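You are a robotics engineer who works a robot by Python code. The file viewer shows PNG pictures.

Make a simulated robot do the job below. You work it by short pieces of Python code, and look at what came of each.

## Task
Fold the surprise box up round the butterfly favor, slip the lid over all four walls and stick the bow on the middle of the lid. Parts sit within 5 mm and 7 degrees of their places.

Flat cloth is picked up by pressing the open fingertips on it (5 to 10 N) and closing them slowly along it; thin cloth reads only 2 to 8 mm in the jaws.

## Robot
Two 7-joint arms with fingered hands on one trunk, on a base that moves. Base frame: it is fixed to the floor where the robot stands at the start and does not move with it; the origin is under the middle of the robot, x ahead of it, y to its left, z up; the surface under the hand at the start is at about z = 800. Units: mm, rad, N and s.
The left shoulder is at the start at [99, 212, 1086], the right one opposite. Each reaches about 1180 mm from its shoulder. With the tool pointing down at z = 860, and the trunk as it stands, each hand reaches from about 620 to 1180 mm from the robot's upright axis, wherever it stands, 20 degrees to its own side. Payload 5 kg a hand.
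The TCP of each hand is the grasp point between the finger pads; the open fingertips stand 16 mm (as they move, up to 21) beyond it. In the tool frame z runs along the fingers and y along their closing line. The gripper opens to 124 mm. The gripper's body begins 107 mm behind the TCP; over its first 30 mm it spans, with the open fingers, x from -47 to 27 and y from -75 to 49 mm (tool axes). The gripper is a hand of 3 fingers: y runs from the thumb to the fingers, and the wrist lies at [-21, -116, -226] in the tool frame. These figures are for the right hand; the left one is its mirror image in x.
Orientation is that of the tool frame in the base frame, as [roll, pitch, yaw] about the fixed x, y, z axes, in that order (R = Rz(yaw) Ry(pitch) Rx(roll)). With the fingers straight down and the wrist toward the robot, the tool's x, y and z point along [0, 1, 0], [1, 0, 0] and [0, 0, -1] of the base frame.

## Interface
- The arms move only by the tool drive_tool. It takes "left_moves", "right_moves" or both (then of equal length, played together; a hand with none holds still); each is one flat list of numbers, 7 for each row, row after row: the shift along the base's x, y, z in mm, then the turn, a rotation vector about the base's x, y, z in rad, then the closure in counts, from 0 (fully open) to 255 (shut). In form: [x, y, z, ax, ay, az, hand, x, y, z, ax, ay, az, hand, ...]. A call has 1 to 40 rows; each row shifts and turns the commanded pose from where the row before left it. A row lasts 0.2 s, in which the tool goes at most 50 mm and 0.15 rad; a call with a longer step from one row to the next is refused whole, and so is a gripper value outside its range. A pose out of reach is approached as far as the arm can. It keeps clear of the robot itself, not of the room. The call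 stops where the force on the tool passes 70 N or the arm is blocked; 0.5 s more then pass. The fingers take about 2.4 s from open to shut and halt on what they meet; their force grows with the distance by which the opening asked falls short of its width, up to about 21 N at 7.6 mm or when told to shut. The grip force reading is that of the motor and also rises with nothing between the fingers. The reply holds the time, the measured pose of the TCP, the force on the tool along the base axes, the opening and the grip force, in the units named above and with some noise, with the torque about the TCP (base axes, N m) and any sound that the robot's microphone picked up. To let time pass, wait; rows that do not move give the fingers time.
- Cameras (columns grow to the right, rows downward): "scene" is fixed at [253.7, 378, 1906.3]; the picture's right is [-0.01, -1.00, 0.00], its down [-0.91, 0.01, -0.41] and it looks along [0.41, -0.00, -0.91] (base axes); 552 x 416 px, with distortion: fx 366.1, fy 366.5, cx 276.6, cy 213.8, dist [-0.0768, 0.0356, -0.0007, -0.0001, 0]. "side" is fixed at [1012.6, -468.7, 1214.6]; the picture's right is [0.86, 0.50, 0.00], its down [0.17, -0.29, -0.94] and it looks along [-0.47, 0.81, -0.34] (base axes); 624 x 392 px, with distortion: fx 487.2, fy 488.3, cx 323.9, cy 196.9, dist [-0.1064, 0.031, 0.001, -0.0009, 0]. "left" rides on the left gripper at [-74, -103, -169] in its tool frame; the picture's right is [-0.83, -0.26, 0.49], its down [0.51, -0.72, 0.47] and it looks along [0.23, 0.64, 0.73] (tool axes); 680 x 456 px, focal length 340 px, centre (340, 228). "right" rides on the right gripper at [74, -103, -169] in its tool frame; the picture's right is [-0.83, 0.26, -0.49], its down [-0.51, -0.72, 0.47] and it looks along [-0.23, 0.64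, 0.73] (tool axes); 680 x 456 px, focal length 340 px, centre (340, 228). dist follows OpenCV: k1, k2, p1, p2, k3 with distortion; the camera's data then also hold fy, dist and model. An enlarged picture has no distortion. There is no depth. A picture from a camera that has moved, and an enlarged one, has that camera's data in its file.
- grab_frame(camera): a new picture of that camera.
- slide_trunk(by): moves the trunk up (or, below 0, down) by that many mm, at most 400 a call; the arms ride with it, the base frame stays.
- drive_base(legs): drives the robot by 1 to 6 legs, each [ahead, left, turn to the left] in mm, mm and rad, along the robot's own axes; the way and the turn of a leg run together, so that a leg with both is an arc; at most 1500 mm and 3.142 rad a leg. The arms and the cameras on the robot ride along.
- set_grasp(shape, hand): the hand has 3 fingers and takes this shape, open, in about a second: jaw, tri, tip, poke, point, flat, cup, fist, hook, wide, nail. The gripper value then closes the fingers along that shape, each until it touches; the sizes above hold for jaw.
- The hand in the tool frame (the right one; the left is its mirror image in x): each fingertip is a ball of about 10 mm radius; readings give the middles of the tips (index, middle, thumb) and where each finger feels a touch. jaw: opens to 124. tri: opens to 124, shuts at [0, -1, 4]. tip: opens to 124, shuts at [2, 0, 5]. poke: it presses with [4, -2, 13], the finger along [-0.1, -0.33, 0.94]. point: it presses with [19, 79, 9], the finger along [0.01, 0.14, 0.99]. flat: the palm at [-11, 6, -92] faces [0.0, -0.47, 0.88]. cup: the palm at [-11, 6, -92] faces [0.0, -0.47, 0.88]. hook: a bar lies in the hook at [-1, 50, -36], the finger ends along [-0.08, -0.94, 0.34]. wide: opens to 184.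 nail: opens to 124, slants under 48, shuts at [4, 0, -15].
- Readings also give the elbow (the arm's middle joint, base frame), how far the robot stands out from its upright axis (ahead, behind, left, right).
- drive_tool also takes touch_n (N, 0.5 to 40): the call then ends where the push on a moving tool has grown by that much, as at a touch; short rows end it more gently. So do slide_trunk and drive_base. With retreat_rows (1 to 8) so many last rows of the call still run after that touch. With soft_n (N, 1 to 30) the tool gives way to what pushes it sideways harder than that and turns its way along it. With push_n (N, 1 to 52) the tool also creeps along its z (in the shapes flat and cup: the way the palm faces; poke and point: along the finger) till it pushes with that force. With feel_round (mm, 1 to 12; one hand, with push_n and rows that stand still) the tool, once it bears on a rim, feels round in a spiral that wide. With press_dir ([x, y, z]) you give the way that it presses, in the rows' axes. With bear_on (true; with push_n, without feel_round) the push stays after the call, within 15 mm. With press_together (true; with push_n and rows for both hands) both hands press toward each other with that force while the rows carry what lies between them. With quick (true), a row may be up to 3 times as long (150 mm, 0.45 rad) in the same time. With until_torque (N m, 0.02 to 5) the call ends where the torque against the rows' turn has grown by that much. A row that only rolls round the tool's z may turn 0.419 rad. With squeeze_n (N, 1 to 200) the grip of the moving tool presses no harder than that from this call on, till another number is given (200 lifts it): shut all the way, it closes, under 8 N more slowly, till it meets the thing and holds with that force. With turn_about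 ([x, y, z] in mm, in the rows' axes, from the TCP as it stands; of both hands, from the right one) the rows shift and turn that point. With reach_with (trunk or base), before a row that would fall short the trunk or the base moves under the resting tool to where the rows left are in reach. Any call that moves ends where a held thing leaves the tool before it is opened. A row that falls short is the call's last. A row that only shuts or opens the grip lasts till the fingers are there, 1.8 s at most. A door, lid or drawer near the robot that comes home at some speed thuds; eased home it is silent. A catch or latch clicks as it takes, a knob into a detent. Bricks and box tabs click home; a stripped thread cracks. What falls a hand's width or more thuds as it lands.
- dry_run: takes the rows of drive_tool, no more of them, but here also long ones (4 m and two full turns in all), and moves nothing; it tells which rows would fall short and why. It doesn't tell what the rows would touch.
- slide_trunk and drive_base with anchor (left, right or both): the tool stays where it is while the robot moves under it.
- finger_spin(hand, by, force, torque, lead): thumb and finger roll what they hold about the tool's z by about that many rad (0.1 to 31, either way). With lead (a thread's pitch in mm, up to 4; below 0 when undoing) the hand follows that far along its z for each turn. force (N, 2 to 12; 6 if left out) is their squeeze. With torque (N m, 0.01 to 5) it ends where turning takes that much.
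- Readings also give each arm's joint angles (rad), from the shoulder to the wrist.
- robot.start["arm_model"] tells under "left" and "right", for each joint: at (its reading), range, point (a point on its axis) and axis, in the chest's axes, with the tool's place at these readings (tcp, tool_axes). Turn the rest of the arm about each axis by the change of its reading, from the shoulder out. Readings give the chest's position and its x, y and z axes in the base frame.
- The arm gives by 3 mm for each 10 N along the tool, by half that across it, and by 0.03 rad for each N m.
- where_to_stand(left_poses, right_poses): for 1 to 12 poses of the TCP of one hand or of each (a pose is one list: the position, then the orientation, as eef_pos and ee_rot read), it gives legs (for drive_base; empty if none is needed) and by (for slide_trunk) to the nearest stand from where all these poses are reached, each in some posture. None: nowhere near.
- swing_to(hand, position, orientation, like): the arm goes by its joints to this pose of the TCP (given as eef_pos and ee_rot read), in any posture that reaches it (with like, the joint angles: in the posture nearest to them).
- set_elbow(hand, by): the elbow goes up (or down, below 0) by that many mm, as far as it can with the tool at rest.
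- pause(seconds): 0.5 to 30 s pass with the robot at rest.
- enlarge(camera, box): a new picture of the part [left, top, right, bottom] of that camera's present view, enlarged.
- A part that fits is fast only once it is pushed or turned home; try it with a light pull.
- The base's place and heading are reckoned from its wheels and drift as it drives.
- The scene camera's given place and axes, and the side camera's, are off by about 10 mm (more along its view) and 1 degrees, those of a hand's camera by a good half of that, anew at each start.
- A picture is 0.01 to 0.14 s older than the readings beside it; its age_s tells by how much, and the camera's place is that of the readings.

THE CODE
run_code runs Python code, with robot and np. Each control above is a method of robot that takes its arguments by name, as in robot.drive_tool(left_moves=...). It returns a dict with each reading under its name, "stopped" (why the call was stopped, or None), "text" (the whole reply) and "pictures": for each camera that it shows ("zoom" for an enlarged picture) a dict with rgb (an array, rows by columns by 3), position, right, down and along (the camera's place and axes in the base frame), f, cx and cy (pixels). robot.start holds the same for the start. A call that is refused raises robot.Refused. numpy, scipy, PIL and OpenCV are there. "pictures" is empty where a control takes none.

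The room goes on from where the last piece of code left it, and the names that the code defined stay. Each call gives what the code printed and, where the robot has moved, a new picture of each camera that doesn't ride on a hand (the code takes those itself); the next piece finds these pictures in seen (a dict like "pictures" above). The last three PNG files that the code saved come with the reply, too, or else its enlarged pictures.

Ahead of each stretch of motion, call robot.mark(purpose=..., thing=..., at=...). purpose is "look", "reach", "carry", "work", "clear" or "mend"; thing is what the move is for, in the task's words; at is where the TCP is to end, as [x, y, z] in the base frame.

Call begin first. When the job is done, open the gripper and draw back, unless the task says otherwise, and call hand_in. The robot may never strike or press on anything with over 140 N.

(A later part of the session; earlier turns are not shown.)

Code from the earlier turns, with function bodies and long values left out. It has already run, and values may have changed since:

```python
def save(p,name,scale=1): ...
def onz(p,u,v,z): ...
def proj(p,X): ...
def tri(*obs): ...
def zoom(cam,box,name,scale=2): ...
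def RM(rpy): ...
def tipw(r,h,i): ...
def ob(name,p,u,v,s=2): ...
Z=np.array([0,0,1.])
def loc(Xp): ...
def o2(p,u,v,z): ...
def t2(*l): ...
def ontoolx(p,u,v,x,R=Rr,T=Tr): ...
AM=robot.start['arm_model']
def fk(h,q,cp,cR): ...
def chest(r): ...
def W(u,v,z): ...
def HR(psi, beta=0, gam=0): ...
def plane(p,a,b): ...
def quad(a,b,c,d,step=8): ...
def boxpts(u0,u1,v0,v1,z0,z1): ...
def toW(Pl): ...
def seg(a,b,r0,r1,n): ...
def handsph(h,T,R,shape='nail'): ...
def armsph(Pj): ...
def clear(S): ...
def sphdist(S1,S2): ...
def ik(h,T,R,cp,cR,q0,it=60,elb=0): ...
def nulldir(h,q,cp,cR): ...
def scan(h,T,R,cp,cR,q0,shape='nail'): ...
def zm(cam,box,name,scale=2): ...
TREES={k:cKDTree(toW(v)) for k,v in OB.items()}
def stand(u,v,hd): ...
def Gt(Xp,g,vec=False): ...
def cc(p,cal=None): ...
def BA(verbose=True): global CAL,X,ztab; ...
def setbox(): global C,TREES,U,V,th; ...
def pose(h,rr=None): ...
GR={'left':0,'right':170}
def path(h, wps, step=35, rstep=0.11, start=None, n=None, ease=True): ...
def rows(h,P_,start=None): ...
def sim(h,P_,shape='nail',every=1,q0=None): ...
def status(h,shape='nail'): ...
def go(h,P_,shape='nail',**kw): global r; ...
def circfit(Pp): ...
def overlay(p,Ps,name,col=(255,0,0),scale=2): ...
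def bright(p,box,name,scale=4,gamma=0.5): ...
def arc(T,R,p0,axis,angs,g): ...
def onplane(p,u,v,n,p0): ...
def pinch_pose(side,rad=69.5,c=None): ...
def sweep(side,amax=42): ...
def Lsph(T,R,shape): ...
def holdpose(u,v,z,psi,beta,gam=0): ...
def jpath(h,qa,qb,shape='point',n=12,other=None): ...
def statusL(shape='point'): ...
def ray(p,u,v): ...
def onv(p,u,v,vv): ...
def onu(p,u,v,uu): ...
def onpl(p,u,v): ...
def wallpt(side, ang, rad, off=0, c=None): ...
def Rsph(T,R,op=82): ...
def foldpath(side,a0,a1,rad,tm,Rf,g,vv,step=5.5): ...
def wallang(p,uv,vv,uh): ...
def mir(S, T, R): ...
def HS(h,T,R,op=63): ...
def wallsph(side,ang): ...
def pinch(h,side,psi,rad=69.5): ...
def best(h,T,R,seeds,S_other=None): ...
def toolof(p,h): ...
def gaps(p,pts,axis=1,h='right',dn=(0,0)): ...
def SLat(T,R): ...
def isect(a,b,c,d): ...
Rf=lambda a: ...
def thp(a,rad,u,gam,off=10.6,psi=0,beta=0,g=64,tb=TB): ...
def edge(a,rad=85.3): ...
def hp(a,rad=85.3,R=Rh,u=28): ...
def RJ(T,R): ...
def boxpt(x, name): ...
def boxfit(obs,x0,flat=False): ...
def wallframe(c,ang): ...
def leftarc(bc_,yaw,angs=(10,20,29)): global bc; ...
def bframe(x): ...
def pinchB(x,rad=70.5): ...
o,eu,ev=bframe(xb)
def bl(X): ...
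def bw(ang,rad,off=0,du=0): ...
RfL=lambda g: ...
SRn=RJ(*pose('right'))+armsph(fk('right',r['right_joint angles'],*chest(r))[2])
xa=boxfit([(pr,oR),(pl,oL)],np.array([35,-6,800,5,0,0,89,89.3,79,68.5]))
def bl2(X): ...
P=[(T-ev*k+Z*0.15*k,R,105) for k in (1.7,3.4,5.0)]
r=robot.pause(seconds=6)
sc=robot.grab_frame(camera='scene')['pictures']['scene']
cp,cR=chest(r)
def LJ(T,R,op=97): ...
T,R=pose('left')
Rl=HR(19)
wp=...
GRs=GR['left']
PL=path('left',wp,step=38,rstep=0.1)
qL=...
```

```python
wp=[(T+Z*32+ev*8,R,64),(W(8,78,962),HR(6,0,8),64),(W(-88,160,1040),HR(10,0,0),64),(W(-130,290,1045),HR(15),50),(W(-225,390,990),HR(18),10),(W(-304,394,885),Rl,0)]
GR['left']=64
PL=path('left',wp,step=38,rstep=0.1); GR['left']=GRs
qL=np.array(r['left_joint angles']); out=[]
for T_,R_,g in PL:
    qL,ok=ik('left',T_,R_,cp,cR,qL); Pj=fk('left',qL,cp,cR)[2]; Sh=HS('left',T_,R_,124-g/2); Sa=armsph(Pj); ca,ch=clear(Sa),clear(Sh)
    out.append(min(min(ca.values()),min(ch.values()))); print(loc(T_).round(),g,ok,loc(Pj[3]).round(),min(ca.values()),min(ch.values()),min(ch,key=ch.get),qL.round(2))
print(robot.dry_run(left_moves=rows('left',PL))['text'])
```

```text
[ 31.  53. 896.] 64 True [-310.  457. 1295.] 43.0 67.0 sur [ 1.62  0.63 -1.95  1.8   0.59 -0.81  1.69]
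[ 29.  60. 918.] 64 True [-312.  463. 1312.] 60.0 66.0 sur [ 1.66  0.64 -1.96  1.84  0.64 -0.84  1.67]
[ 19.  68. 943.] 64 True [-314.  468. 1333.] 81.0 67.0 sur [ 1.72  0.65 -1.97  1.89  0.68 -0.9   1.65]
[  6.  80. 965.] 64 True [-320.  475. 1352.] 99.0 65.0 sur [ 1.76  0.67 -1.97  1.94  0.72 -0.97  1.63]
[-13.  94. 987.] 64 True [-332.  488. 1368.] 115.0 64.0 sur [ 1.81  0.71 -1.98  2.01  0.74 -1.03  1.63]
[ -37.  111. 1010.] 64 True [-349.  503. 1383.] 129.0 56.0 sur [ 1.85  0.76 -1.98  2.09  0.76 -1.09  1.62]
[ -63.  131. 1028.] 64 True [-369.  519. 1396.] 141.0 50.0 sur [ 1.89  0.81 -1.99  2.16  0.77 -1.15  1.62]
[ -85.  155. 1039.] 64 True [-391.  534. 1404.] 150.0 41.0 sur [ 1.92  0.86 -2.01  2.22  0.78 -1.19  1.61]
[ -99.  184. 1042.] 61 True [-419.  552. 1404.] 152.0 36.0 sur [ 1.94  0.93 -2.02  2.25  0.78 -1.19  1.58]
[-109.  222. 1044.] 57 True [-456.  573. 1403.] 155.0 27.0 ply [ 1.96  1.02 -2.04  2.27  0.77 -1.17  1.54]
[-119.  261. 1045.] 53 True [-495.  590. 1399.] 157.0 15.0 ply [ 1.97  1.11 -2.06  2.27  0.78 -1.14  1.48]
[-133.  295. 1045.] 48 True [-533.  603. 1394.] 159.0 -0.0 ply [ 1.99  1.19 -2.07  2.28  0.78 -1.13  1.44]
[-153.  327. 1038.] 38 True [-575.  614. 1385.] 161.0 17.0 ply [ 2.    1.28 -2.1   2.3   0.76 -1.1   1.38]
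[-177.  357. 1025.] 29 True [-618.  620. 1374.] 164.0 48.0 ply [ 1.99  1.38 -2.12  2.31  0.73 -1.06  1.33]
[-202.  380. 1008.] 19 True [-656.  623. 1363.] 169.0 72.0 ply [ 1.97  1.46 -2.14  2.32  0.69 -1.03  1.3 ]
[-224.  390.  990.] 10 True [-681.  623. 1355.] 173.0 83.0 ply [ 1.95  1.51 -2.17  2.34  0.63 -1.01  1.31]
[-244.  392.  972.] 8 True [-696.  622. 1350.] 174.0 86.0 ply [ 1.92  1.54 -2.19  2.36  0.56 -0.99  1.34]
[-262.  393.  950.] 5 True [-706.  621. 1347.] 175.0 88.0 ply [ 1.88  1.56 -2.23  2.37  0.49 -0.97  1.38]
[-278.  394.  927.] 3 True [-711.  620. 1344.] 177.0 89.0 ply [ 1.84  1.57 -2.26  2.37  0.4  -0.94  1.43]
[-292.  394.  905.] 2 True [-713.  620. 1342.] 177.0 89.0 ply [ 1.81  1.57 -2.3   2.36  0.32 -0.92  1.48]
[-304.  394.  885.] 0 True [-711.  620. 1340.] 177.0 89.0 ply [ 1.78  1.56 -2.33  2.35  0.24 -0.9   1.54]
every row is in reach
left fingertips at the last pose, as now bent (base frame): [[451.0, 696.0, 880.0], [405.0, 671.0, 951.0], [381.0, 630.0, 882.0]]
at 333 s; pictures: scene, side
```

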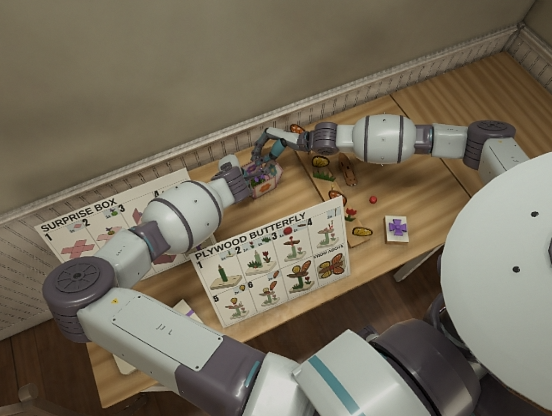

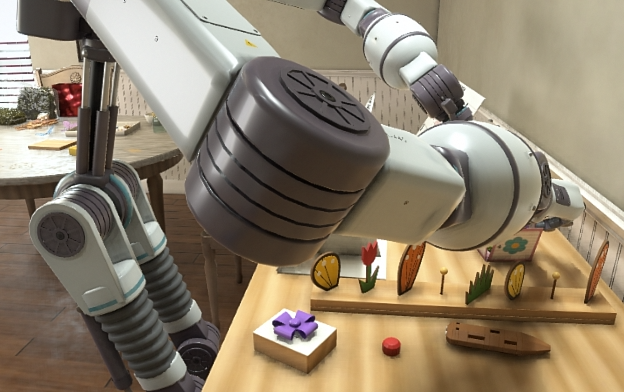

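```python
wp=[(T+Z*32+ev*8,R,64),(W(5,75,968),HR(6,0,8),64),(W(-70,140,1085),HR(10,0,0),64),(W(-125,270,1125),HR(15),50),(W(-215,388,1035),HR(18),10),(W(-304,394,885),Rl,0)]
GR['left']=64
PL=path('left',wp,step=40,rstep=0.1); GR['left']=GRs
qL=np.array(r['left_joint angles']); out=[]
for T_,R_,g in PL:
    qL,ok=ik('left',T_,R_,cp,cR,qL); Pj=fk('left',qL,cp,cR)[2]; Sh=HS('left',T_,R_,124-g/2); Sa=armsph(Pj); ca,ch=clear(Sa),clear(Sh)
    out.append(min(min(ca.values()),min(ch.values()))); print(loc(T_).round(),g,ok,loc(Pj[3]).round(),min(ca.values()),min(ch.values()),min(ch,key=ch.get),qL.round(2))
rw=np.array(rows('left',PL)).reshape(-1,7); print(np.linalg.norm(rw[:,:3],axis=1).max())
print(robot.dry_run(left_moves=rows('left',PL))['text'])
```

```text
[ 31.  54. 897.] 64 True [-310.  458. 1296.] 44.0 67.0 sur [ 1.62  0.63 -1.95  1.81  0.6  -0.81  1.69]
[ 28.  60. 921.] 64 True [-312.  463. 1314.] 63.0 67.0 sur [ 1.67  0.64 -1.96  1.84  0.64 -0.84  1.67]
[ 17.  68. 947.] 64 True [-315.  468. 1335.] 83.0 69.0 sur [ 1.72  0.65 -1.96  1.9   0.68 -0.91  1.65]
[  2.  77. 973.] 64 True [-320.  475. 1356.] 106.0 70.0 sur [ 1.77  0.67 -1.97  1.96  0.73 -0.99  1.63]
[ -14.   89. 1003.] 64 True [-330.  486. 1377.] 129.0 74.0 sur [ 1.83  0.7  -1.97  2.02  0.77 -1.05  1.62]
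[ -32.  102. 1034.] 64 True [-344.  497. 1397.] 154.0 66.0 sur [ 1.88  0.74 -1.97  2.09  0.81 -1.11  1.61]
[ -51.  119. 1063.] 64 True [-360.  509. 1416.] 178.0 66.0 sur [ 1.94  0.78 -1.96  2.15  0.86 -1.18  1.6 ]
[ -69.  139. 1085.] 64 True [-379.  522. 1430.] 197.0 58.0 sur [ 1.99  0.82 -1.97  2.2   0.89 -1.23  1.58]
[ -85.  169. 1100.] 60 True [-410.  543. 1435.] 211.0 57.0 sur [ 2.02  0.9  -1.97  2.24  0.91 -1.24  1.55]
[ -99.  207. 1114.] 56 True [-451.  566. 1436.] 225.0 63.0 ply [ 2.06  0.99 -1.98  2.27  0.93 -1.23  1.49]
[-114.  247. 1123.] 53 True [-495.  586. 1431.] 234.0 57.0 ply [ 2.09  1.09 -1.99  2.29  0.95 -1.23  1.43]
[-131.  281. 1124.] 47 True [-536.  601. 1422.] 237.0 48.0 ply [ 2.11  1.19 -2.    2.31  0.95 -1.22  1.37]
[-151.  317. 1112.] 37 True [-580.  613. 1405.] 230.0 37.0 ply [ 2.11  1.29 -2.03  2.33  0.93 -1.19  1.31]
[-172.  350. 1089.] 28 True [-623.  620. 1387.] 219.0 53.0 ply [ 2.09  1.38 -2.06  2.34  0.88 -1.15  1.26]
[-194.  376. 1063.] 19 True [-659.  623. 1372.] 209.0 76.0 ply [ 2.06  1.46 -2.09  2.35  0.82 -1.11  1.23]
[-214.  388. 1037.] 11 True [-682.  623. 1361.] 200.0 87.0 ply [ 2.03  1.51 -2.12  2.36  0.76 -1.07  1.24]
[-232.  390. 1012.] 8 True [-697.  622. 1355.] 192.0 90.0 ply [ 1.99  1.54 -2.15  2.37  0.68 -1.04  1.27]
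[-249.  392.  986.] 6 True [-708.  621. 1350.] 185.0 91.0 ply [ 1.95  1.57 -2.19  2.38  0.6  -1.01  1.3 ]
[-265.  393.  959.] 4 True [-714.  620. 1346.] 182.0 92.0 ply [ 1.91  1.58 -2.23  2.38  0.51 -0.98  1.35]
[-280.  394.  932.] 3 True [-717.  620. 1344.] 181.0 91.0 ply [ 1.87  1.58 -2.27  2.38  0.42 -0.95  1.41]
[-293.  394.  908.] 1 True [-715.  620. 1342.] 179.0 90.0 ply [ 1.83  1.57 -2.31  2.36  0.33 -0.92  1.48]
[-304.  394.  885.] 0 True [-711.  620. 1340.] 177.0 89.0 ply [ 1.8   1.56 -2.35  2.35  0.24 -0.9   1.54]
45.60788963283079
every row is in reach
left fingertips at the last pose, as now bent (base frame): [[451.0, 696.0, 880.0], [405.0, 671.0, 951.0], [381.0, 630.0, 882.0]]
at 333 s; pictures: scene, side
```

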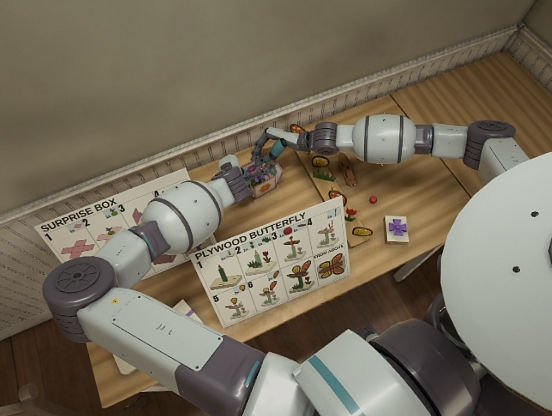

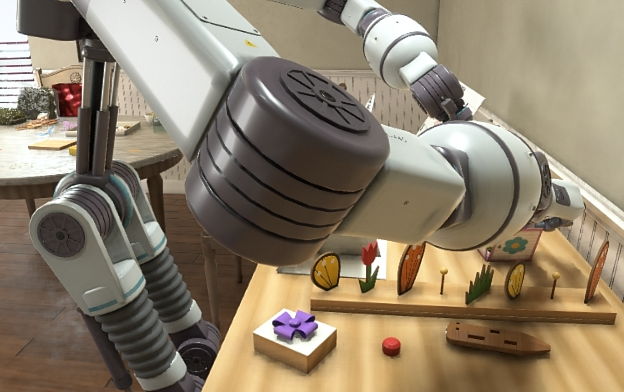

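```python
xb=xa.copy(); o,eu,ev=bframe(xb); yawb=xb[3]
def B(u,v,z): return o+eu*u+ev*v+Z*(z-800)
def RJo(T,R,op): return mir(LJ(T,R,op),T,R)
def lidpose(su,sv,h,al,be,gz=17):
    R_=HR(yawb,be,al); return B(su,sv,h)-R_@np.array([0,0,gz+4]),R_
qL=np.array(r['left_joint angles']); SLl=[]
for args in ((6,42,888,16,7),(-3,-3,888,14,7),(-2,-2,882,4,2),(0,0,872,0,0)):
    T_,R_=lidpose(*args); qL,ok=ik('left',T_,R_,cp,cR,qL); Sa=armsph(fk('left',qL,cp,cR)[2]); Sh=LJ(T_,R_); SLl+=Sa+Sh
    print(loc(T_).round(),ok,min(clear(Sa).values()),min(clear(Sh).values()),qL.round(2))
def tealball(a,rad,du=0,off=11.6):
    a=np.radians(a); return B(du,-(44.7+rad*np.cos(a)+off*np.sin(a)),800.6+rad*np.sin(a)-off*np.cos(a))
qR=np.array(r['right_joint angles']); res=[]
for op in (70,95):
 tb=np.array([0,-op/2-11,3.])
 for dpsi in (-8,5,18):
  for beta in (2,8,14):
    for gam in (-22,-30):
        R_=HR(yawb+dpsi,beta,gam); T1=tealball(69,57,0,16)-R_@tb; T2=tealball(92,57)-R_@tb
        q,ok=ik('right',T1,R_,cp,cR,qR); c1=clear(RJo(T1,R_,op)+armsph(fk('right',q,cp,cR)[2]))
        q,ok=ik('right',T2,R_,cp,cR,q); S2=RJo(T2,R_,op)+armsph(fk('right',q,cp,cR)[2]); c2=clear(S2)
        low=min(p[2]-rr for p,rr in RJo(T1,R_,op))
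        res.append((round(sphdist(S2,SLl)),c1['rack'],min(c1['wall'],c2['wall']),round(low),op,dpsi,beta,gam,q.round(2)))
res.sort(key=lambda a:-min(a[0],a[1]+5,a[2]+5,a[3]-790))
for a in res[:14]: print(a)
```

```text
[ 39.  41. 908.] True 82.0 70.0 [ 1.69  0.58 -1.97  1.73  0.87 -0.78  1.6 ]
[ 36.  -5. 908.] True 88.0 87.0 [ 1.68  0.49 -1.96  1.73  0.85 -0.86  1.65]
[ 35.  -8. 903.] True 85.0 90.0 [ 1.7   0.42 -2.01  1.75  0.74 -1.02  1.69]
[ 36.  -7. 893.] True 77.0 90.0 [ 1.7   0.38 -2.03  1.74  0.69 -1.08  1.71]
(33, 16.0, 18.0, 824, 95, 18, 2, -30, array([ 1.52,  0.73, -1.89,  1.49,  1.52, -0.3 ,  0.66]))
(37, 16.0, 16.0, 812, 95, 18, 8, -30, array([ 1.48,  0.71, -1.81,  1.43,  1.63, -0.45,  0.56]))
(25, 15.0, 30.0, 816, 70, 18, 8, -30, array([ 1.48,  0.73, -1.82,  1.47,  1.59, -0.44,  0.6 ]))
(19, 15.0, 33.0, 825, 70, 18, 2, -30, array([ 1.51,  0.75, -1.89,  1.52,  1.45, -0.3 ,  0.71]))
(18, 35.0, 20.0, 826, 95, 18, 2, -22, array([ 1.44,  0.73, -1.74,  1.53,  1.16, -0.49,  0.86]))
(31, 14.0, 25.0, 807, 70, 18, 14, -30, array([ 1.46,  0.7 , -1.78,  1.41,  1.67, -0.57,  0.55]))
(16, 33.0, 32.0, 818, 70, 18, 8, -22, array([ 1.47,  0.72, -1.77,  1.51,  1.31, -0.56,  0.78]))
(25, 8.0, 18.0, 824, 95, 5, 2, -30, array([ 1.26,  0.79, -1.53,  1.58,  0.93, -0.52,  1.18]))
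(13, 35.0, 17.0, 814, 95, 18, 8, -22, array([ 1.48,  0.69, -1.78,  1.47,  1.34, -0.55,  0.75]))
(12, 25.0, 35.0, 827, 70, 5, 2, -22, array([ 1.24,  0.78, -1.48,  1.65,  0.79, -0.69,  1.21]))
(13, 7.0, 34.0, 825, 70, 5, 2, -30, array([ 1.24,  0.81, -1.51,  1.62,  0.89, -0.53,  1.2 ]))
(12, 32.0, 35.0, 827, 70, 18, 2, -22, array([ 1.42,  0.76, -1.72,  1.57,  1.12, -0.5 ,  0.88]))
(12, 34.0, 29.0, 808, 70, 18, 14, -22, array([ 1.5 ,  0.68, -1.8 ,  1.45,  1.46, -0.64,  0.7 ]))
(33, 15.0, 14.0, 801, 95, 18, 14, -30, array([ 1.46,  0.67, -1.77,  1.37,  1.7 , -0.57,  0.52]))
at 333 s; pictures: none, as the robot has not moved
```

```python
TR,RR=pose('right'); tb90=np.array([0,-56,3.])
def tbo(op): return np.array([0,-op/2-11,3.5])
R2=HR(yawb+6,1,-33); R3=HR(yawb+14,4,-23); Rw=HR(yawb+15,4,-22)
GR['right']=228
wpR=[(TR+Z*26,RR,222),(B(14,-62,906)-R2@tbo(50),R2,150),(B(0,-97,888)-R3@tbo(85),R3,78),(tealball(69,58,0,17.5)-Rw@tb90,Rw,70)]
PR=path('right',wpR,n=len(PL)-3); GR['right']=255
PR=[(TR,RR,255)]*2+[(TR,RR,228)]*2+PR
PLL=[(T,R,64)]+PL
boxW=[(o+eu*(loc_[0])+ev*loc_[1]+Z*(loc_[2]-800),0.6) for loc_ in [( (s[0]*(44.7+rr*np.cos(np.radians(a_)))-s[1]*k*41), (s[1]*(44.7+rr*np.cos(np.radians(a_)))+s[0]*k*41), 800.6+rr*np.sin(np.radians(a_))) for s,a_ in (((1,0),89),((-1,0),89.5),((0,-1),69)) for rr in np.linspace(30,85.5,12) for k in np.linspace(-1,1,17)]]
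qR=np.array(r['right_joint angles'])
for (T_,R_,g),(Tl_,Rl_,gl) in zip(PR,PLL):
    op=124*(1-g/255); qR,ok=ik('right',T_,R_,cp,cR,qR); S=RJo(T_,R_,op); c=clear(S+armsph(fk('right',qR,cp,cR)[2]))
    print(bl(T_+R_@tbo(op)),g,ok,c['rack'],c['wall'],'box %.0f'%sphdist(S,boxW),'left %.0f'%sphdist(S,HS('left',Tl_,Rl_,92)),qR.round(2))
print(len(PR),len(PLL)); print(robot.dry_run(left_moves=rows('left',PLL),right_moves=rows('right',PR))['text'])
```

```text
[ 33.5 -22.  874.9] 255 True 22.0 58.0 box -2 left 49 [ 0.98  0.81 -1.24  1.64  0.75 -0.33  1.36]
[ 33.5 -22.  874.9] 255 True 22.0 58.0 box -2 left 55 [ 0.98  0.81 -1.24  1.64  0.75 -0.33  1.36]
[ 27.  -21.8 874.7] 228 True 22.0 55.0 box 4 left 69 [ 0.98  0.81 -1.24  1.64  0.75 -0.33  1.36]
[ 27.  -21.8 874.7] 228 True 22.0 55.0 box 4 left 90 [ 0.98  0.81 -1.24  1.64  0.75 -0.33  1.36]
[ 26.5 -21.8 888.4] 226 True 31.0 55.0 box 5 left 110 [ 0.99  0.82 -1.23  1.66  0.76 -0.35  1.37]
[ 25.7 -21.8 900. ] 223 True 40.0 55.0 box 6 left 135 [ 1.    0.83 -1.23  1.68  0.77 -0.37  1.37]
[ 23.9 -22.8 901.6] 215 True 44.0 54.0 box 8 left 170 [ 1.03  0.83 -1.25  1.68  0.79 -0.39  1.35]
[ 22.1 -26.  902.7] 206 True 48.0 51.0 box 11 left 204 [ 1.06  0.83 -1.28  1.68  0.82 -0.41  1.32]
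[ 20.5 -31.4 903.6] 196 True 51.0 48.0 box 15 left 225 [ 1.1   0.84 -1.32  1.68  0.86 -0.43  1.28]
[ 18.8 -38.5 904.4] 185 True 53.0 45.0 box 19 left 258 [ 1.14  0.85 -1.35  1.68  0.9  -0.45  1.23]
[ 17.3 -46.6 905.1] 174 True 56.0 42.0 box 24 left 302 [ 1.17  0.85 -1.38  1.67  0.94 -0.48  1.18]
[ 15.5 -54.8 905.6] 162 True 58.0 38.0 box 21 left 341 [ 1.2   0.86 -1.4   1.67  0.98 -0.51  1.13]
[ 13.7 -61.8 906. ] 151 True 60.0 35.0 box 18 left 372 [ 1.23  0.86 -1.43  1.66  1.01 -0.54  1.09]
[ 11.4 -68.2 905.7] 139 True 60.0 32.0 box 15 left 403 [ 1.26  0.86 -1.45  1.66  1.05 -0.55  1.04]
[  9.1 -75.  904.3] 127 True 59.0 30.0 box 13 left 432 [ 1.27  0.86 -1.46  1.65  1.09 -0.57  0.98]
[  7.  -81.7 902. ] 116 True 58.0 28.0 box 11 left 457 [ 1.29  0.85 -1.48  1.63  1.12 -0.58  0.93]
[  4.8 -87.7 898.8] 105 True 56.0 25.0 box 11 left 472 [ 1.3   0.85 -1.49  1.62  1.14 -0.59  0.89]
[  2.7 -92.6 895. ] 94 True 53.0 24.0 box 12 left 481 [ 1.31  0.84 -1.5   1.61  1.16 -0.61  0.85]
[  0.7 -95.9 890.7] 84 True 51.0 22.0 box 12 left 488 [ 1.32  0.84 -1.51  1.6   1.18 -0.62  0.81]
[ -0.6 -96.8 885.3] 77 True 49.0 21.0 box 11 left 495 [ 1.32  0.83 -1.52  1.59  1.18 -0.63  0.79]
[ -0.7 -93.  873.9] 74 True 44.0 21.0 box 7 left 500 [ 1.31  0.81 -1.53  1.57  1.17 -0.62  0.79]
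[ -0.3 -87.2 860.3] 72 True 37.0 22.0 box 6 left 503 [ 1.3   0.79 -1.53  1.55  1.16 -0.61  0.79]
[ -0.1 -81.6 848. ] 70 True 32.0 20.0 box 4 left 506 [ 1.29  0.77 -1.54  1.53  1.14 -0.6   0.79]
23 23
every row is in reach
left fingertips at the last pose, as now bent (base frame): [[451.0, 696.0, 880.0], [405.0, 671.0, 951.0], [381.0, 630.0, 882.0]]
right fingertips at the last pose, as now bent (base frame): [[973.0, 419.0, 845.0], [989.0, 405.0, 838.0], [967.0, 400.0, 845.0]]
at 333 s; pictures: scene, side
```

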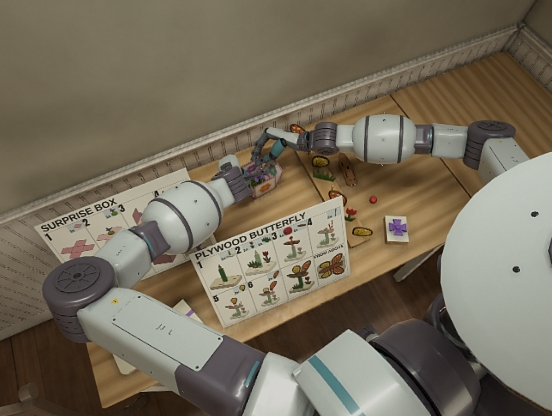

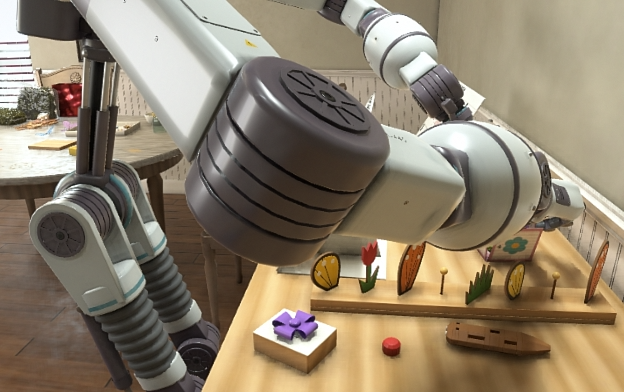

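```python
GR['right']=238
wpR=[(TR+Z*27,RR,236),(B(14,-62,907)-R2@tbo(50),R2,150),(B(0,-99,890)-R3@tbo(85),R3,70)]
PR=path('right',wpR,n=len(PL)-5); GR['right']=255
PR=[(TR,RR,255)]*2+[(TR,RR,238)]*2+PR+[PR[-1]]*2
print(len(PR),len(PLL))
robot.mark(purpose='reach',thing='lid',at=[float(x) for x in W(-304,394,818)])
r=robot.drive_tool(left_moves=rows('left',PLL),right_moves=rows('right',PR)); GR['left']=0; GR['right']=70
status('left'); status('right','jaw')
if r['stopped'] is None:
    r=robot.set_grasp(shape='jaw',hand='left'); status('left','jaw')
ps=zm('side',[460,185,570,285],'a.png')
pl=robot.grab_frame(camera='left')['pictures']['left']; pl['cam']='left'; save(pl,'b.png',2)
sc=zm('scene',[225,140,295,205],'c.png')
```

```text
23 23
left t 338.6 TCP [-305.51  393.75  885.7 ] psi 18.7 beta 0.4 gam 0.3 open 122.0 gf 0.0 F [-0.2, 0.3, 0.1] None stopped None
   elbow [-714.  618. 1336.] q [1.688, 1.564, -2.239, 2.344, 0.258, -0.894, 1.527] arm {'ply': 178.0, 'sur': 364.0, 'rack': 566.0, 'stem': 209.0, 'wall': 581.0} hand {'ply': 89.0, 'sur': 157.0, 'rack': 485.0, 'stem': 122.0, 'wall': 436.0} tips [[0.1, 70.3, 3.1], [12.5, -3.6, -57.5], [0.0, -72.3, 2.2]]
right t 338.6 TCP [ 98.72 -88.66 889.7 ] psi 20.8 beta 4.0 gam -22.9 open 90.3 gf 0.0 F [0.4, 0.4, 0.6] None stopped None
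   elbow [-233. -550. 1219.] q [1.325, 0.833, -1.515, 1.59, 1.194, -0.634, 0.78] arm {'ply': 209.0, 'sur': 382.0, 'rack': 133.0, 'stem': 803.0, 'wall': 118.0} hand {'ply': 222.0, 'sur': 300.0, 'rack': 51.0, 'stem': 717.0, 'wall': 4.0} tips [[8.9, 54.3, 5.2], [-16.1, 53.5, 4.8], [0.0, -55.3, 4.2]]
left t 339.5 TCP [-305.2   393.94  886.1 ] psi 18.8 beta 0.4 gam 0.2 open 119.0 gf 0.0 F [0.1, 0.1, 0.0] None stopped None
   elbow [-714.  618. 1336.] q [1.689, 1.564, -2.239, 2.344, 0.262, -0.894, 1.525] arm {'ply': 178.0, 'sur': 363.0, 'rack': 565.0, 'stem': 209.0, 'wall': 580.0} hand {'ply': 92.0, 'sur': 126.0, 'rack': 485.0, 'stem': 114.0, 'wall': 418.0} tips [[-8.0, 71.5, 4.4], [15.6, 68.3, 6.1], [0.0, -72.3, 2.2]]
at 340 s; pictures: scene, side, a.png, b.png, c.png
```

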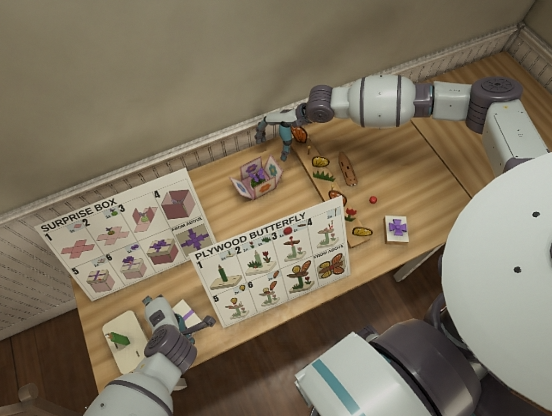

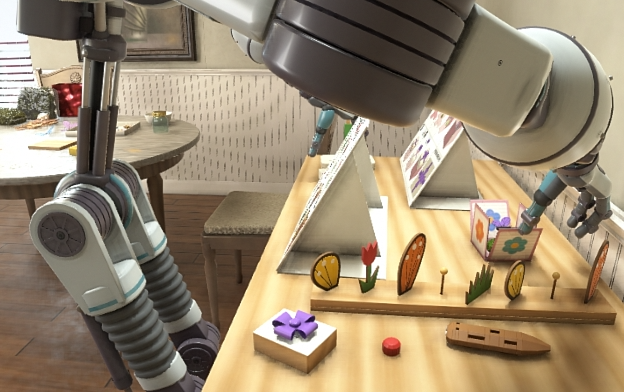

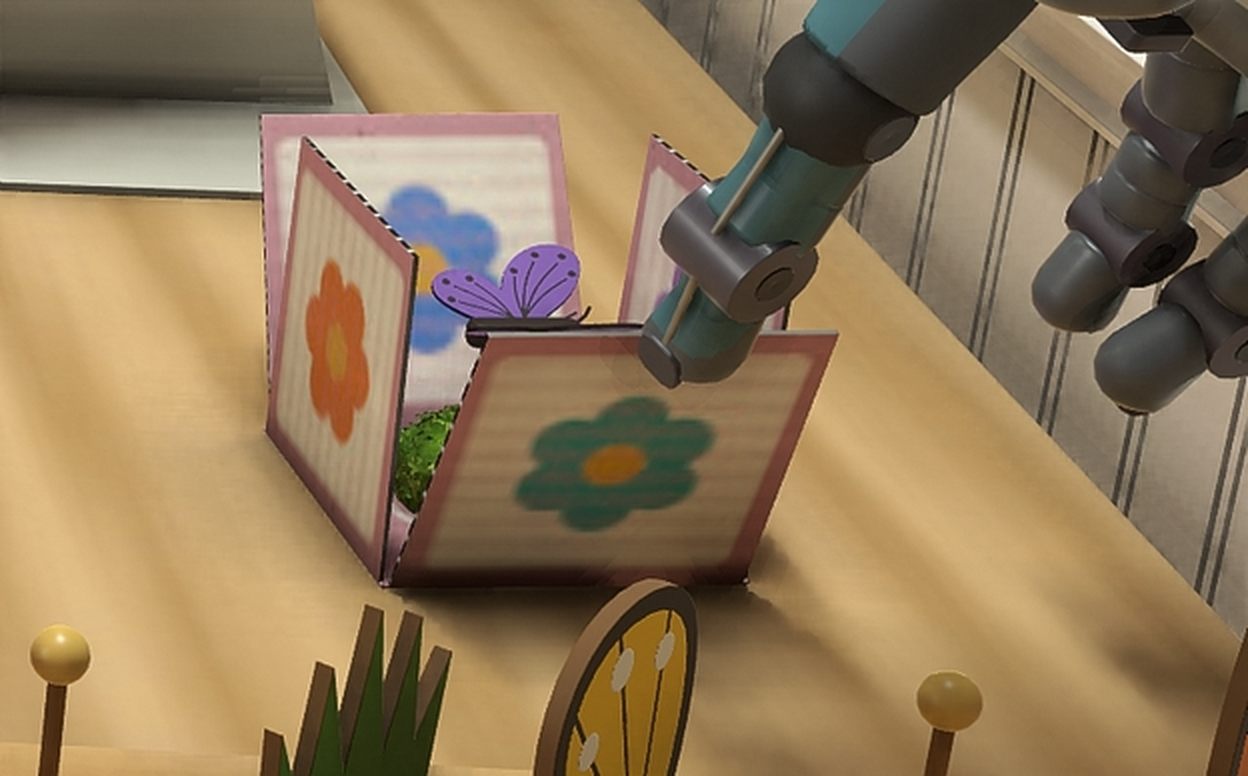

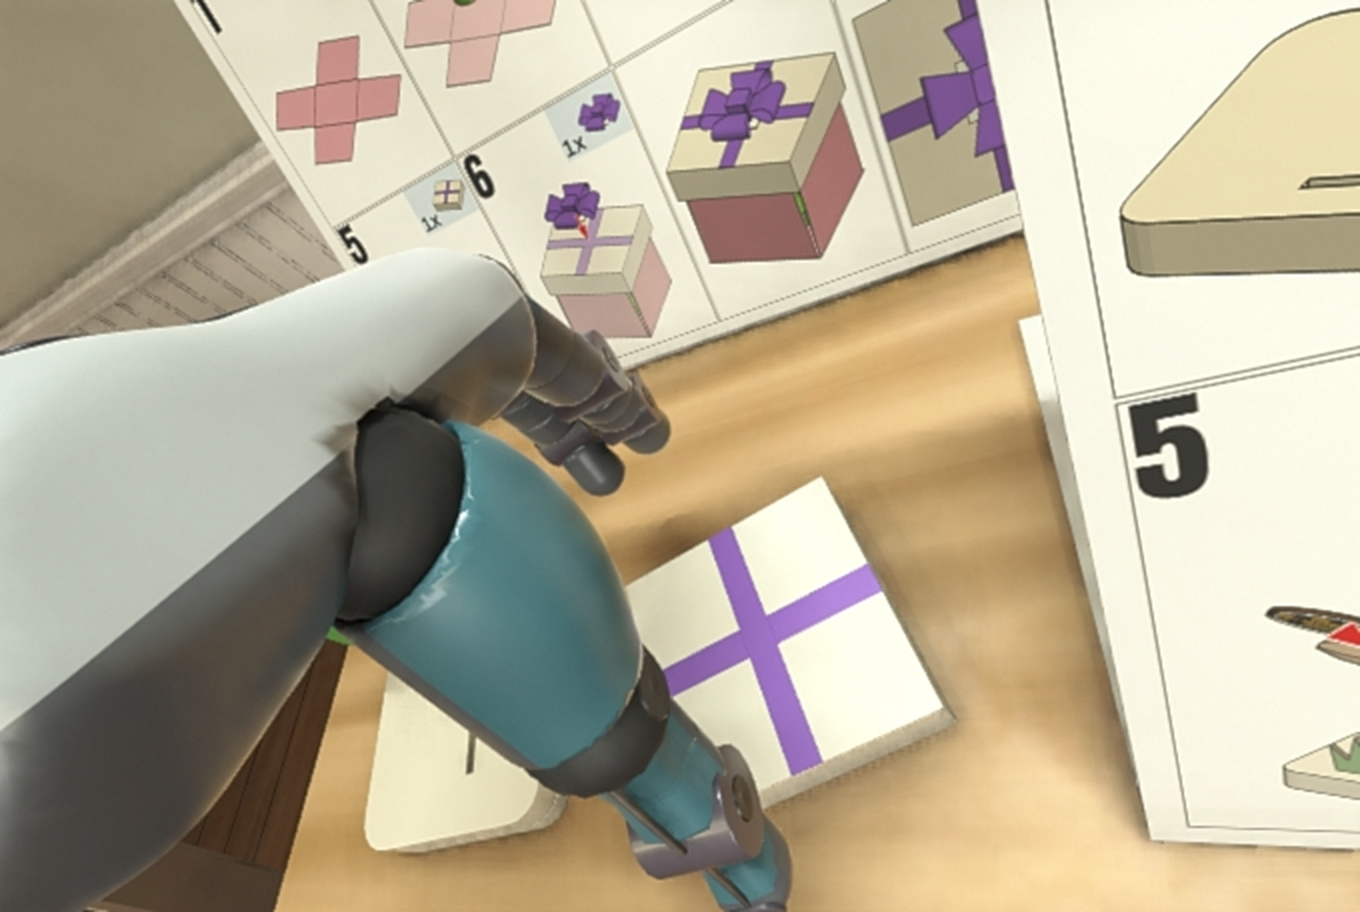

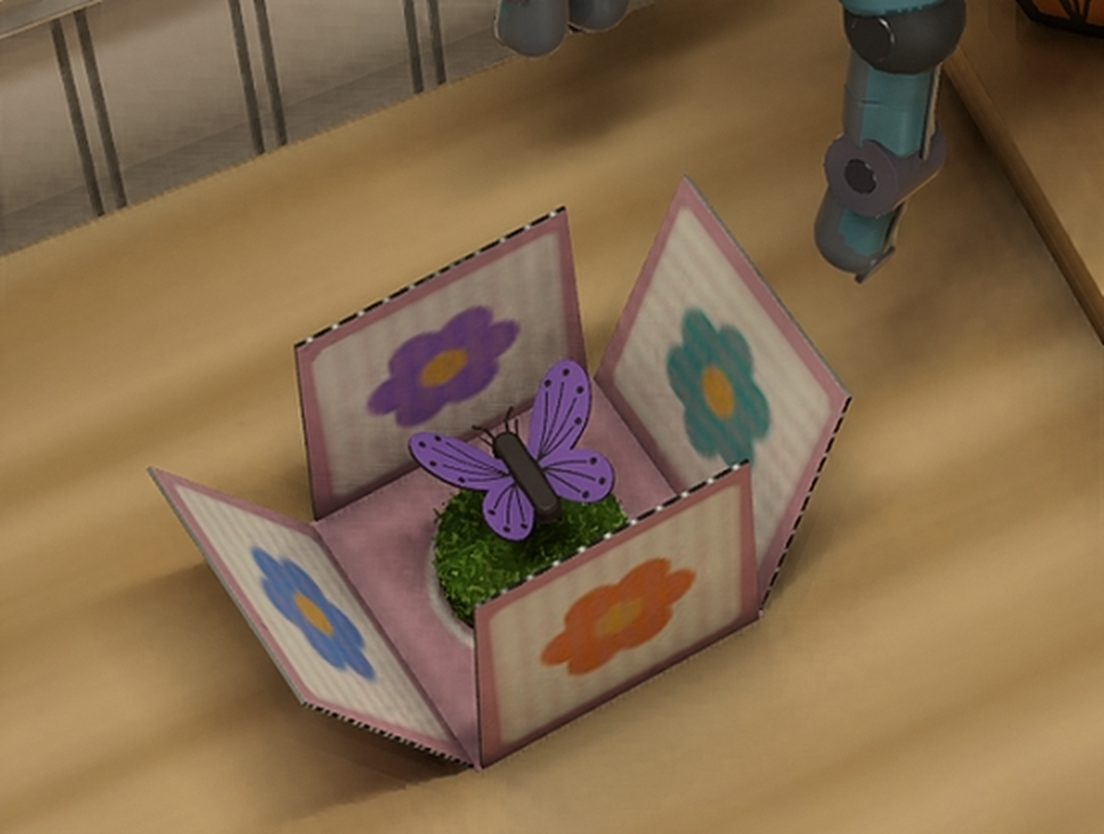

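```python
oS={'Bot':(384,584),'Bpt':(746,581),'Bob':(267,429),'to':(485,336),'tp':(837,334),'ot':(417,255),'ob':(304,138),'pb':(655,136),'bo':(261,115),'bp':(557,114)}
oC={'Bot':(761,615),'Bob':(479,769),'Bpb':(314,521),'Bpt':(594,378),'pb':(296,346),'pt':(564,209),'tp':(686,177),'to':(851,397),'ot':(748,461),'ob':(475,605),'bp':(149,468),'bo':(303,703)}
xb=boxfit([(ps,oS),(sc,oC)],np.array([36,-7,800,6,0,0,88,89.3,61,68.5]),flat=True)
pl=zm('left',[290,215,510,425],'b.png')
sc2=zm('scene',[150,285,215,345],'c.png')
pr=zm('right',[110,190,420,456],'a.png')
```

```text
fit u 36.0 v -8.6 z 799.9 yaw 6.4 roll 0.0 pitch 0.0 | purple 89.4 orange 89.4 blue 59.1 teal 69.2 rms 0.34
at 340 s; pictures: b.png, c.png, a.png
```

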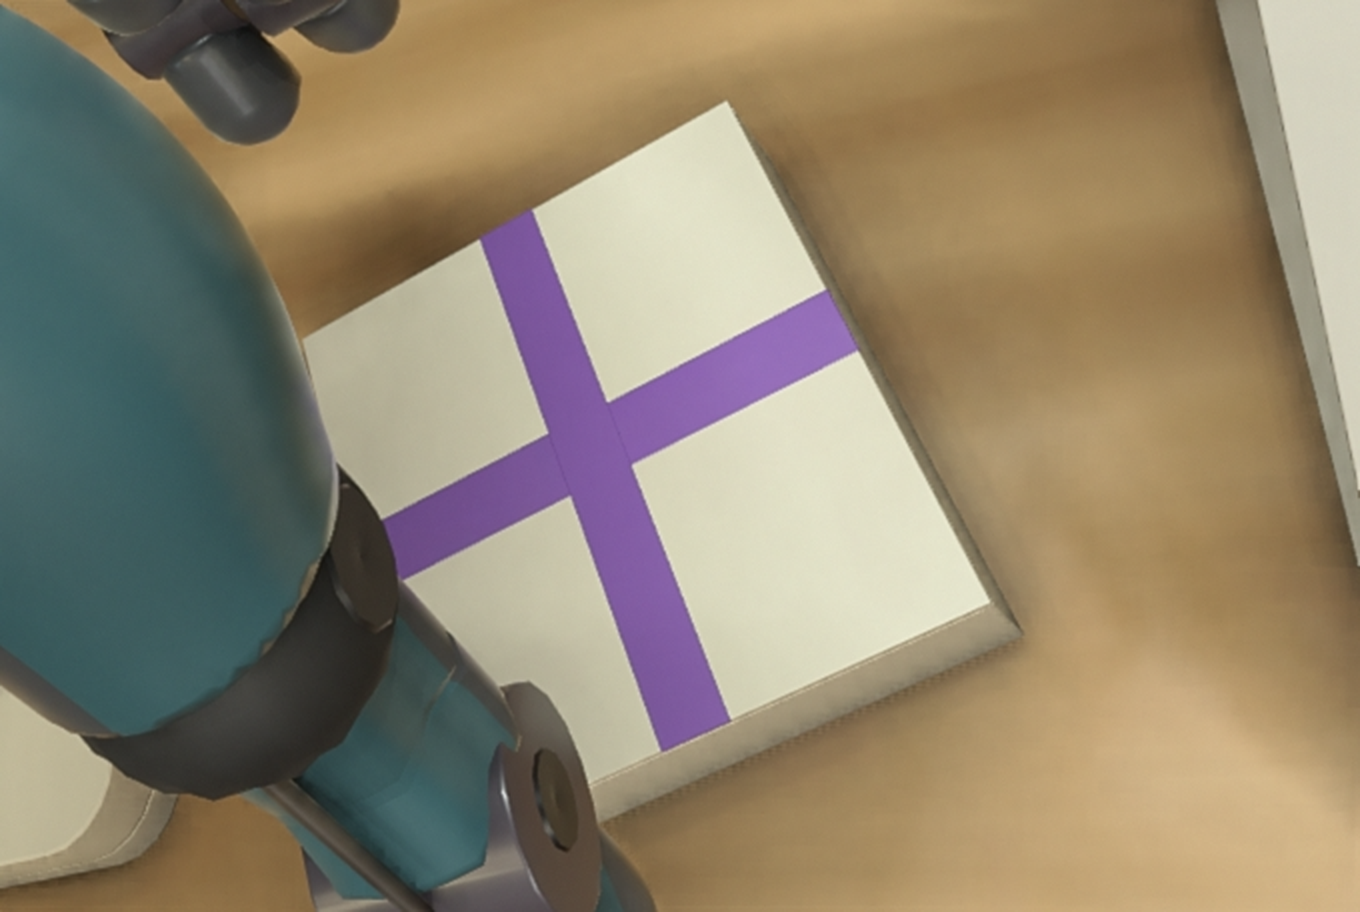

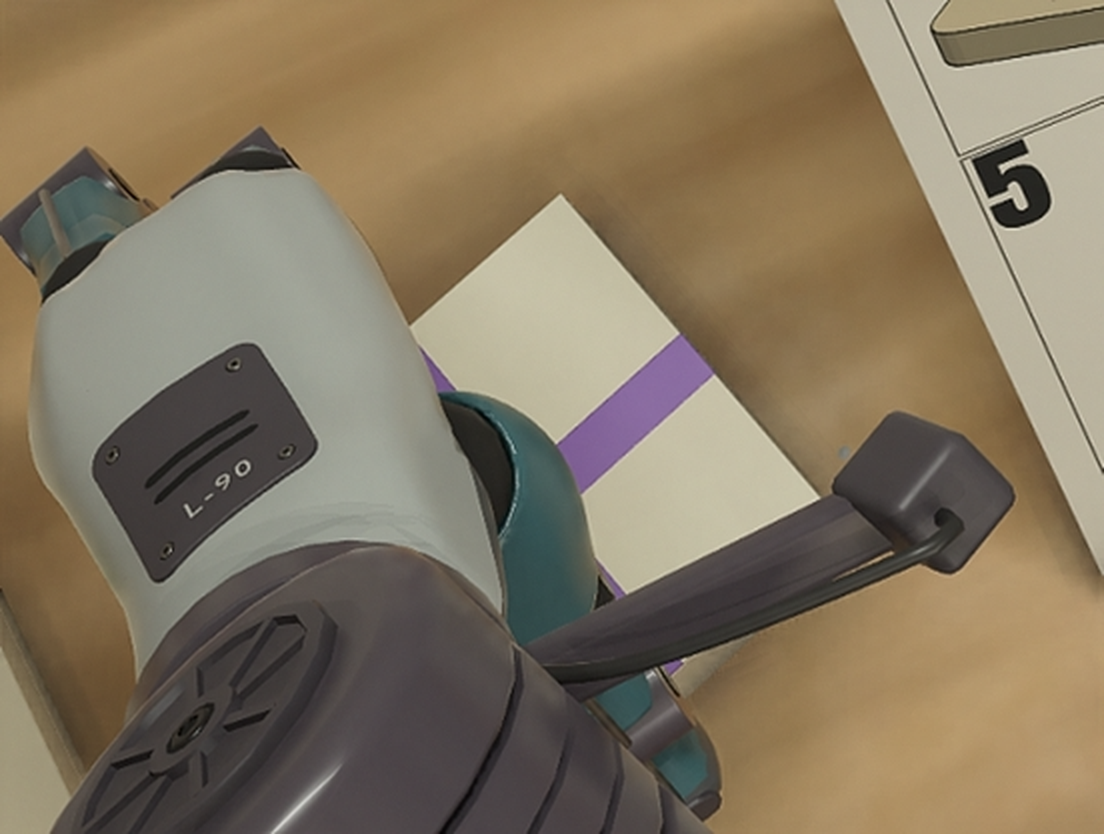

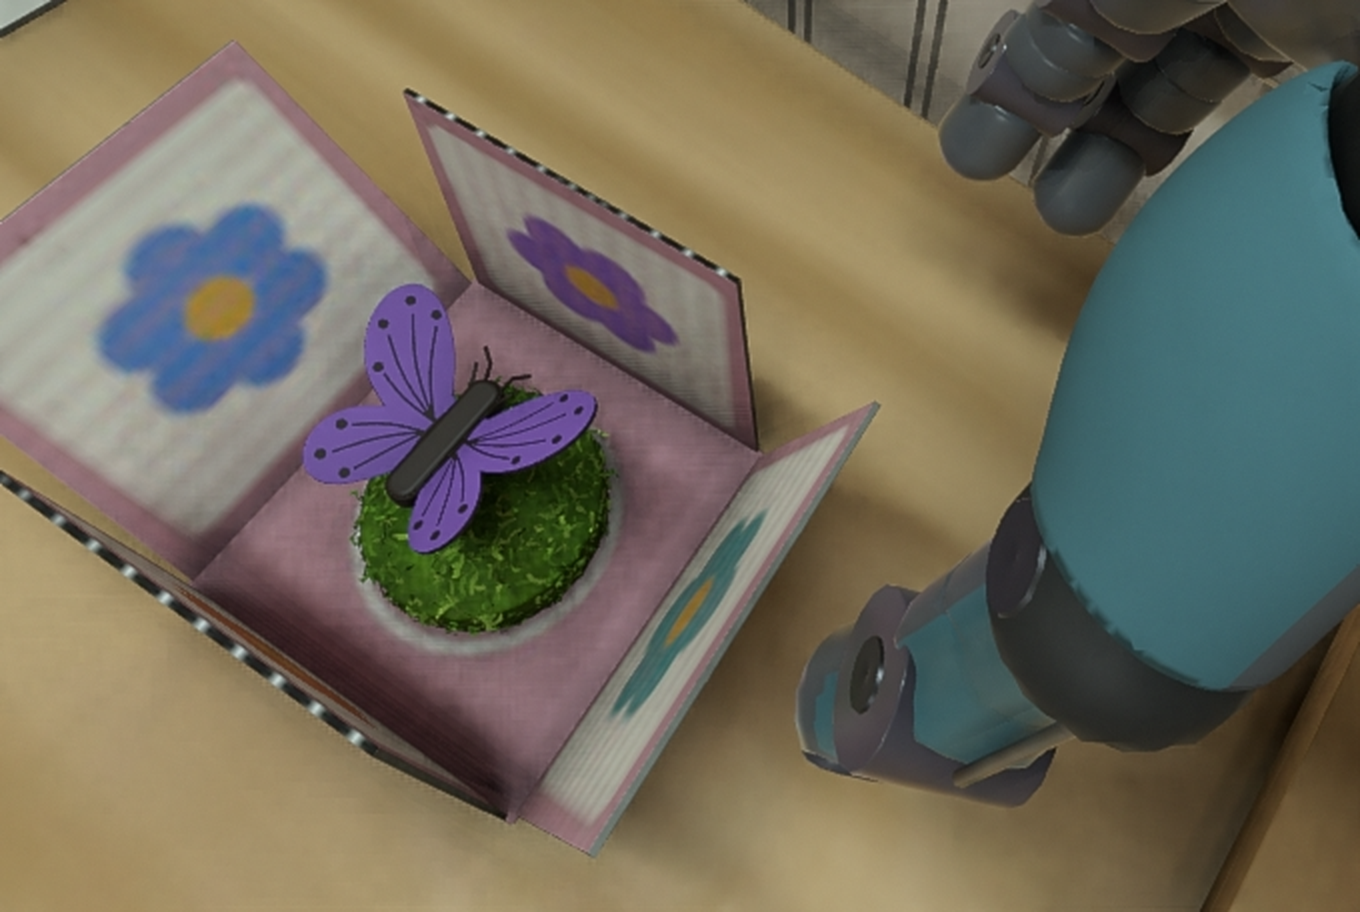

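```python
X,res=t2((pl,727,101),(sc2,561,194)); print('B tri',loc(X).round(1),res)
X,res=t2((pl,829,290),(sc2,681,334)); print('rib tri',loc(X).round(1),res)
for z in (800,801.5):
    print('bottom',z,loc(o2(pl,1022,634,z)).round(1),loc(o2(pl,603,822,z)).round(1))
for z in (820,822,824,826,828,830):
    Bc,Cc=loc(o2(pl,727,101,z)),loc(o2(pl,990,601,z)); ce=np.mean([loc(o2(pl,*uv,z)) for uv in ((550,435),(608,402),(633,464),(570,495))],axis=0)
    m1=np.mean([loc(o2(pl,*uv,z)) for uv in ((481,239),(532,210))],axis=0); m2=np.mean([loc(o2(pl,*uv,z)) for uv in ((663,751),(731,720))],axis=0); m3=np.mean([loc(o2(pl,*uv,z)) for uv in ((829,290),(858,350))],axis=0)
    print(z,Bc.round(1),Cc.round(1),'side %.1f'%np.linalg.norm(Bc-Cc),'centre',ce.round(1),'rib %.1f half %.1f'%(np.linalg.norm(m1-m2),np.linalg.norm(m3-ce)),'psi %.1f %.1f'%(np.degrees(np.arctan2(*(Bc-Cc)[1::-1])),np.degrees(np.arctan2(*(m1-m2)[1::-1]))))
```

```text
B tri [-241.   362.1  830.1] [0.5 0.5]
rib tri [-280.2  348.7  828.1] [0.7 0.7]
bottom 800 [-330.9  331.6  800. ] [-356.3  404.9  800. ]
bottom 801.5 [-331.1  331.4  801.5] [-356.4  404.2  801.5]
820 [-234.8  364.7  820. ] [-329.5  332.3  820. ] side 100.0 centre [-298.3  396.   820. ] rib 100.5 half 50.4 psi 18.9 18.8
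822 [-236.   364.1  822. ] [-329.9  332.   822. ] side 99.2 centre [-299.   395.2  822. ] rib 99.6 half 50.0 psi 18.9 18.8
824 [-237.2  363.5  824. ] [-330.3  331.7  824. ] side 98.4 centre [-299.6  394.3  824. ] rib 98.8 half 49.6 psi 18.9 18.8
826 [-238.4  362.9  826. ] [-330.7  331.4  826. ] side 97.5 centre [-300.3  393.5  826. ] rib 98.0 half 49.2 psi 18.9 18.8
828 [-239.5  362.3  828. ] [-331.  331.  828.] side 96.7 centre [-300.9  392.6  828. ] rib 97.2 half 48.7 psi 18.9 18.8
830 [-240.7  361.7  830. ] [-331.4  330.7  830. ] side 95.9 centre [-301.6  391.8  830. ] rib 96.3 half 48.3 psi 18.9 18.8
at 340 s; pictures: none, as the robot has not moved
```

```python
Rl=HR(18.85); Tg=W(-301.0,392.4,821.0)
PL=path('left',[(Tg+Z*22,Rl,15),(Tg,Rl,28)],step=13)
robot.mark(purpose='reach',thing='lid',at=[float(x) for x in Tg])
go('left',PL+[(Tg,Rl,90)]*4,'jaw',squeeze_n=8)
pl=zm('left',[250,170,560,456],'b.png')
```

```text
left t 342.9 TCP [-300.21  392.35  818.  ] psi 19.3 beta 0.0 gam -0.2 open 92.8 gf 8.4 F [-0.2, -0.4, 0.6] [-0.39, -0.21, -0.13] stopped None
   elbow [-660.  619. 1322.] q [1.485, 1.442, -2.182, 2.238, 0.082, -0.878, 1.724] arm {'ply': 143.0, 'sur': 327.0, 'rack': 540.0, 'stem': 175.0, 'wall': 577.0} hand {'ply': 72.0, 'sur': 91.0, 'rack': 462.0, 'stem': 116.0, 'wall': 414.0} tips [[-7.9, 54.8, 4.7], [15.6, 55.4, 5.0], [-0.1, -57.7, 4.2]]
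   ['left_touch: [[-7.6, 47.5, 4.9], [16.1, 46.9, 5.4], [0.3, -50.3, 3.7]]']
at 343 s; pictures: scene, side, b.png
```

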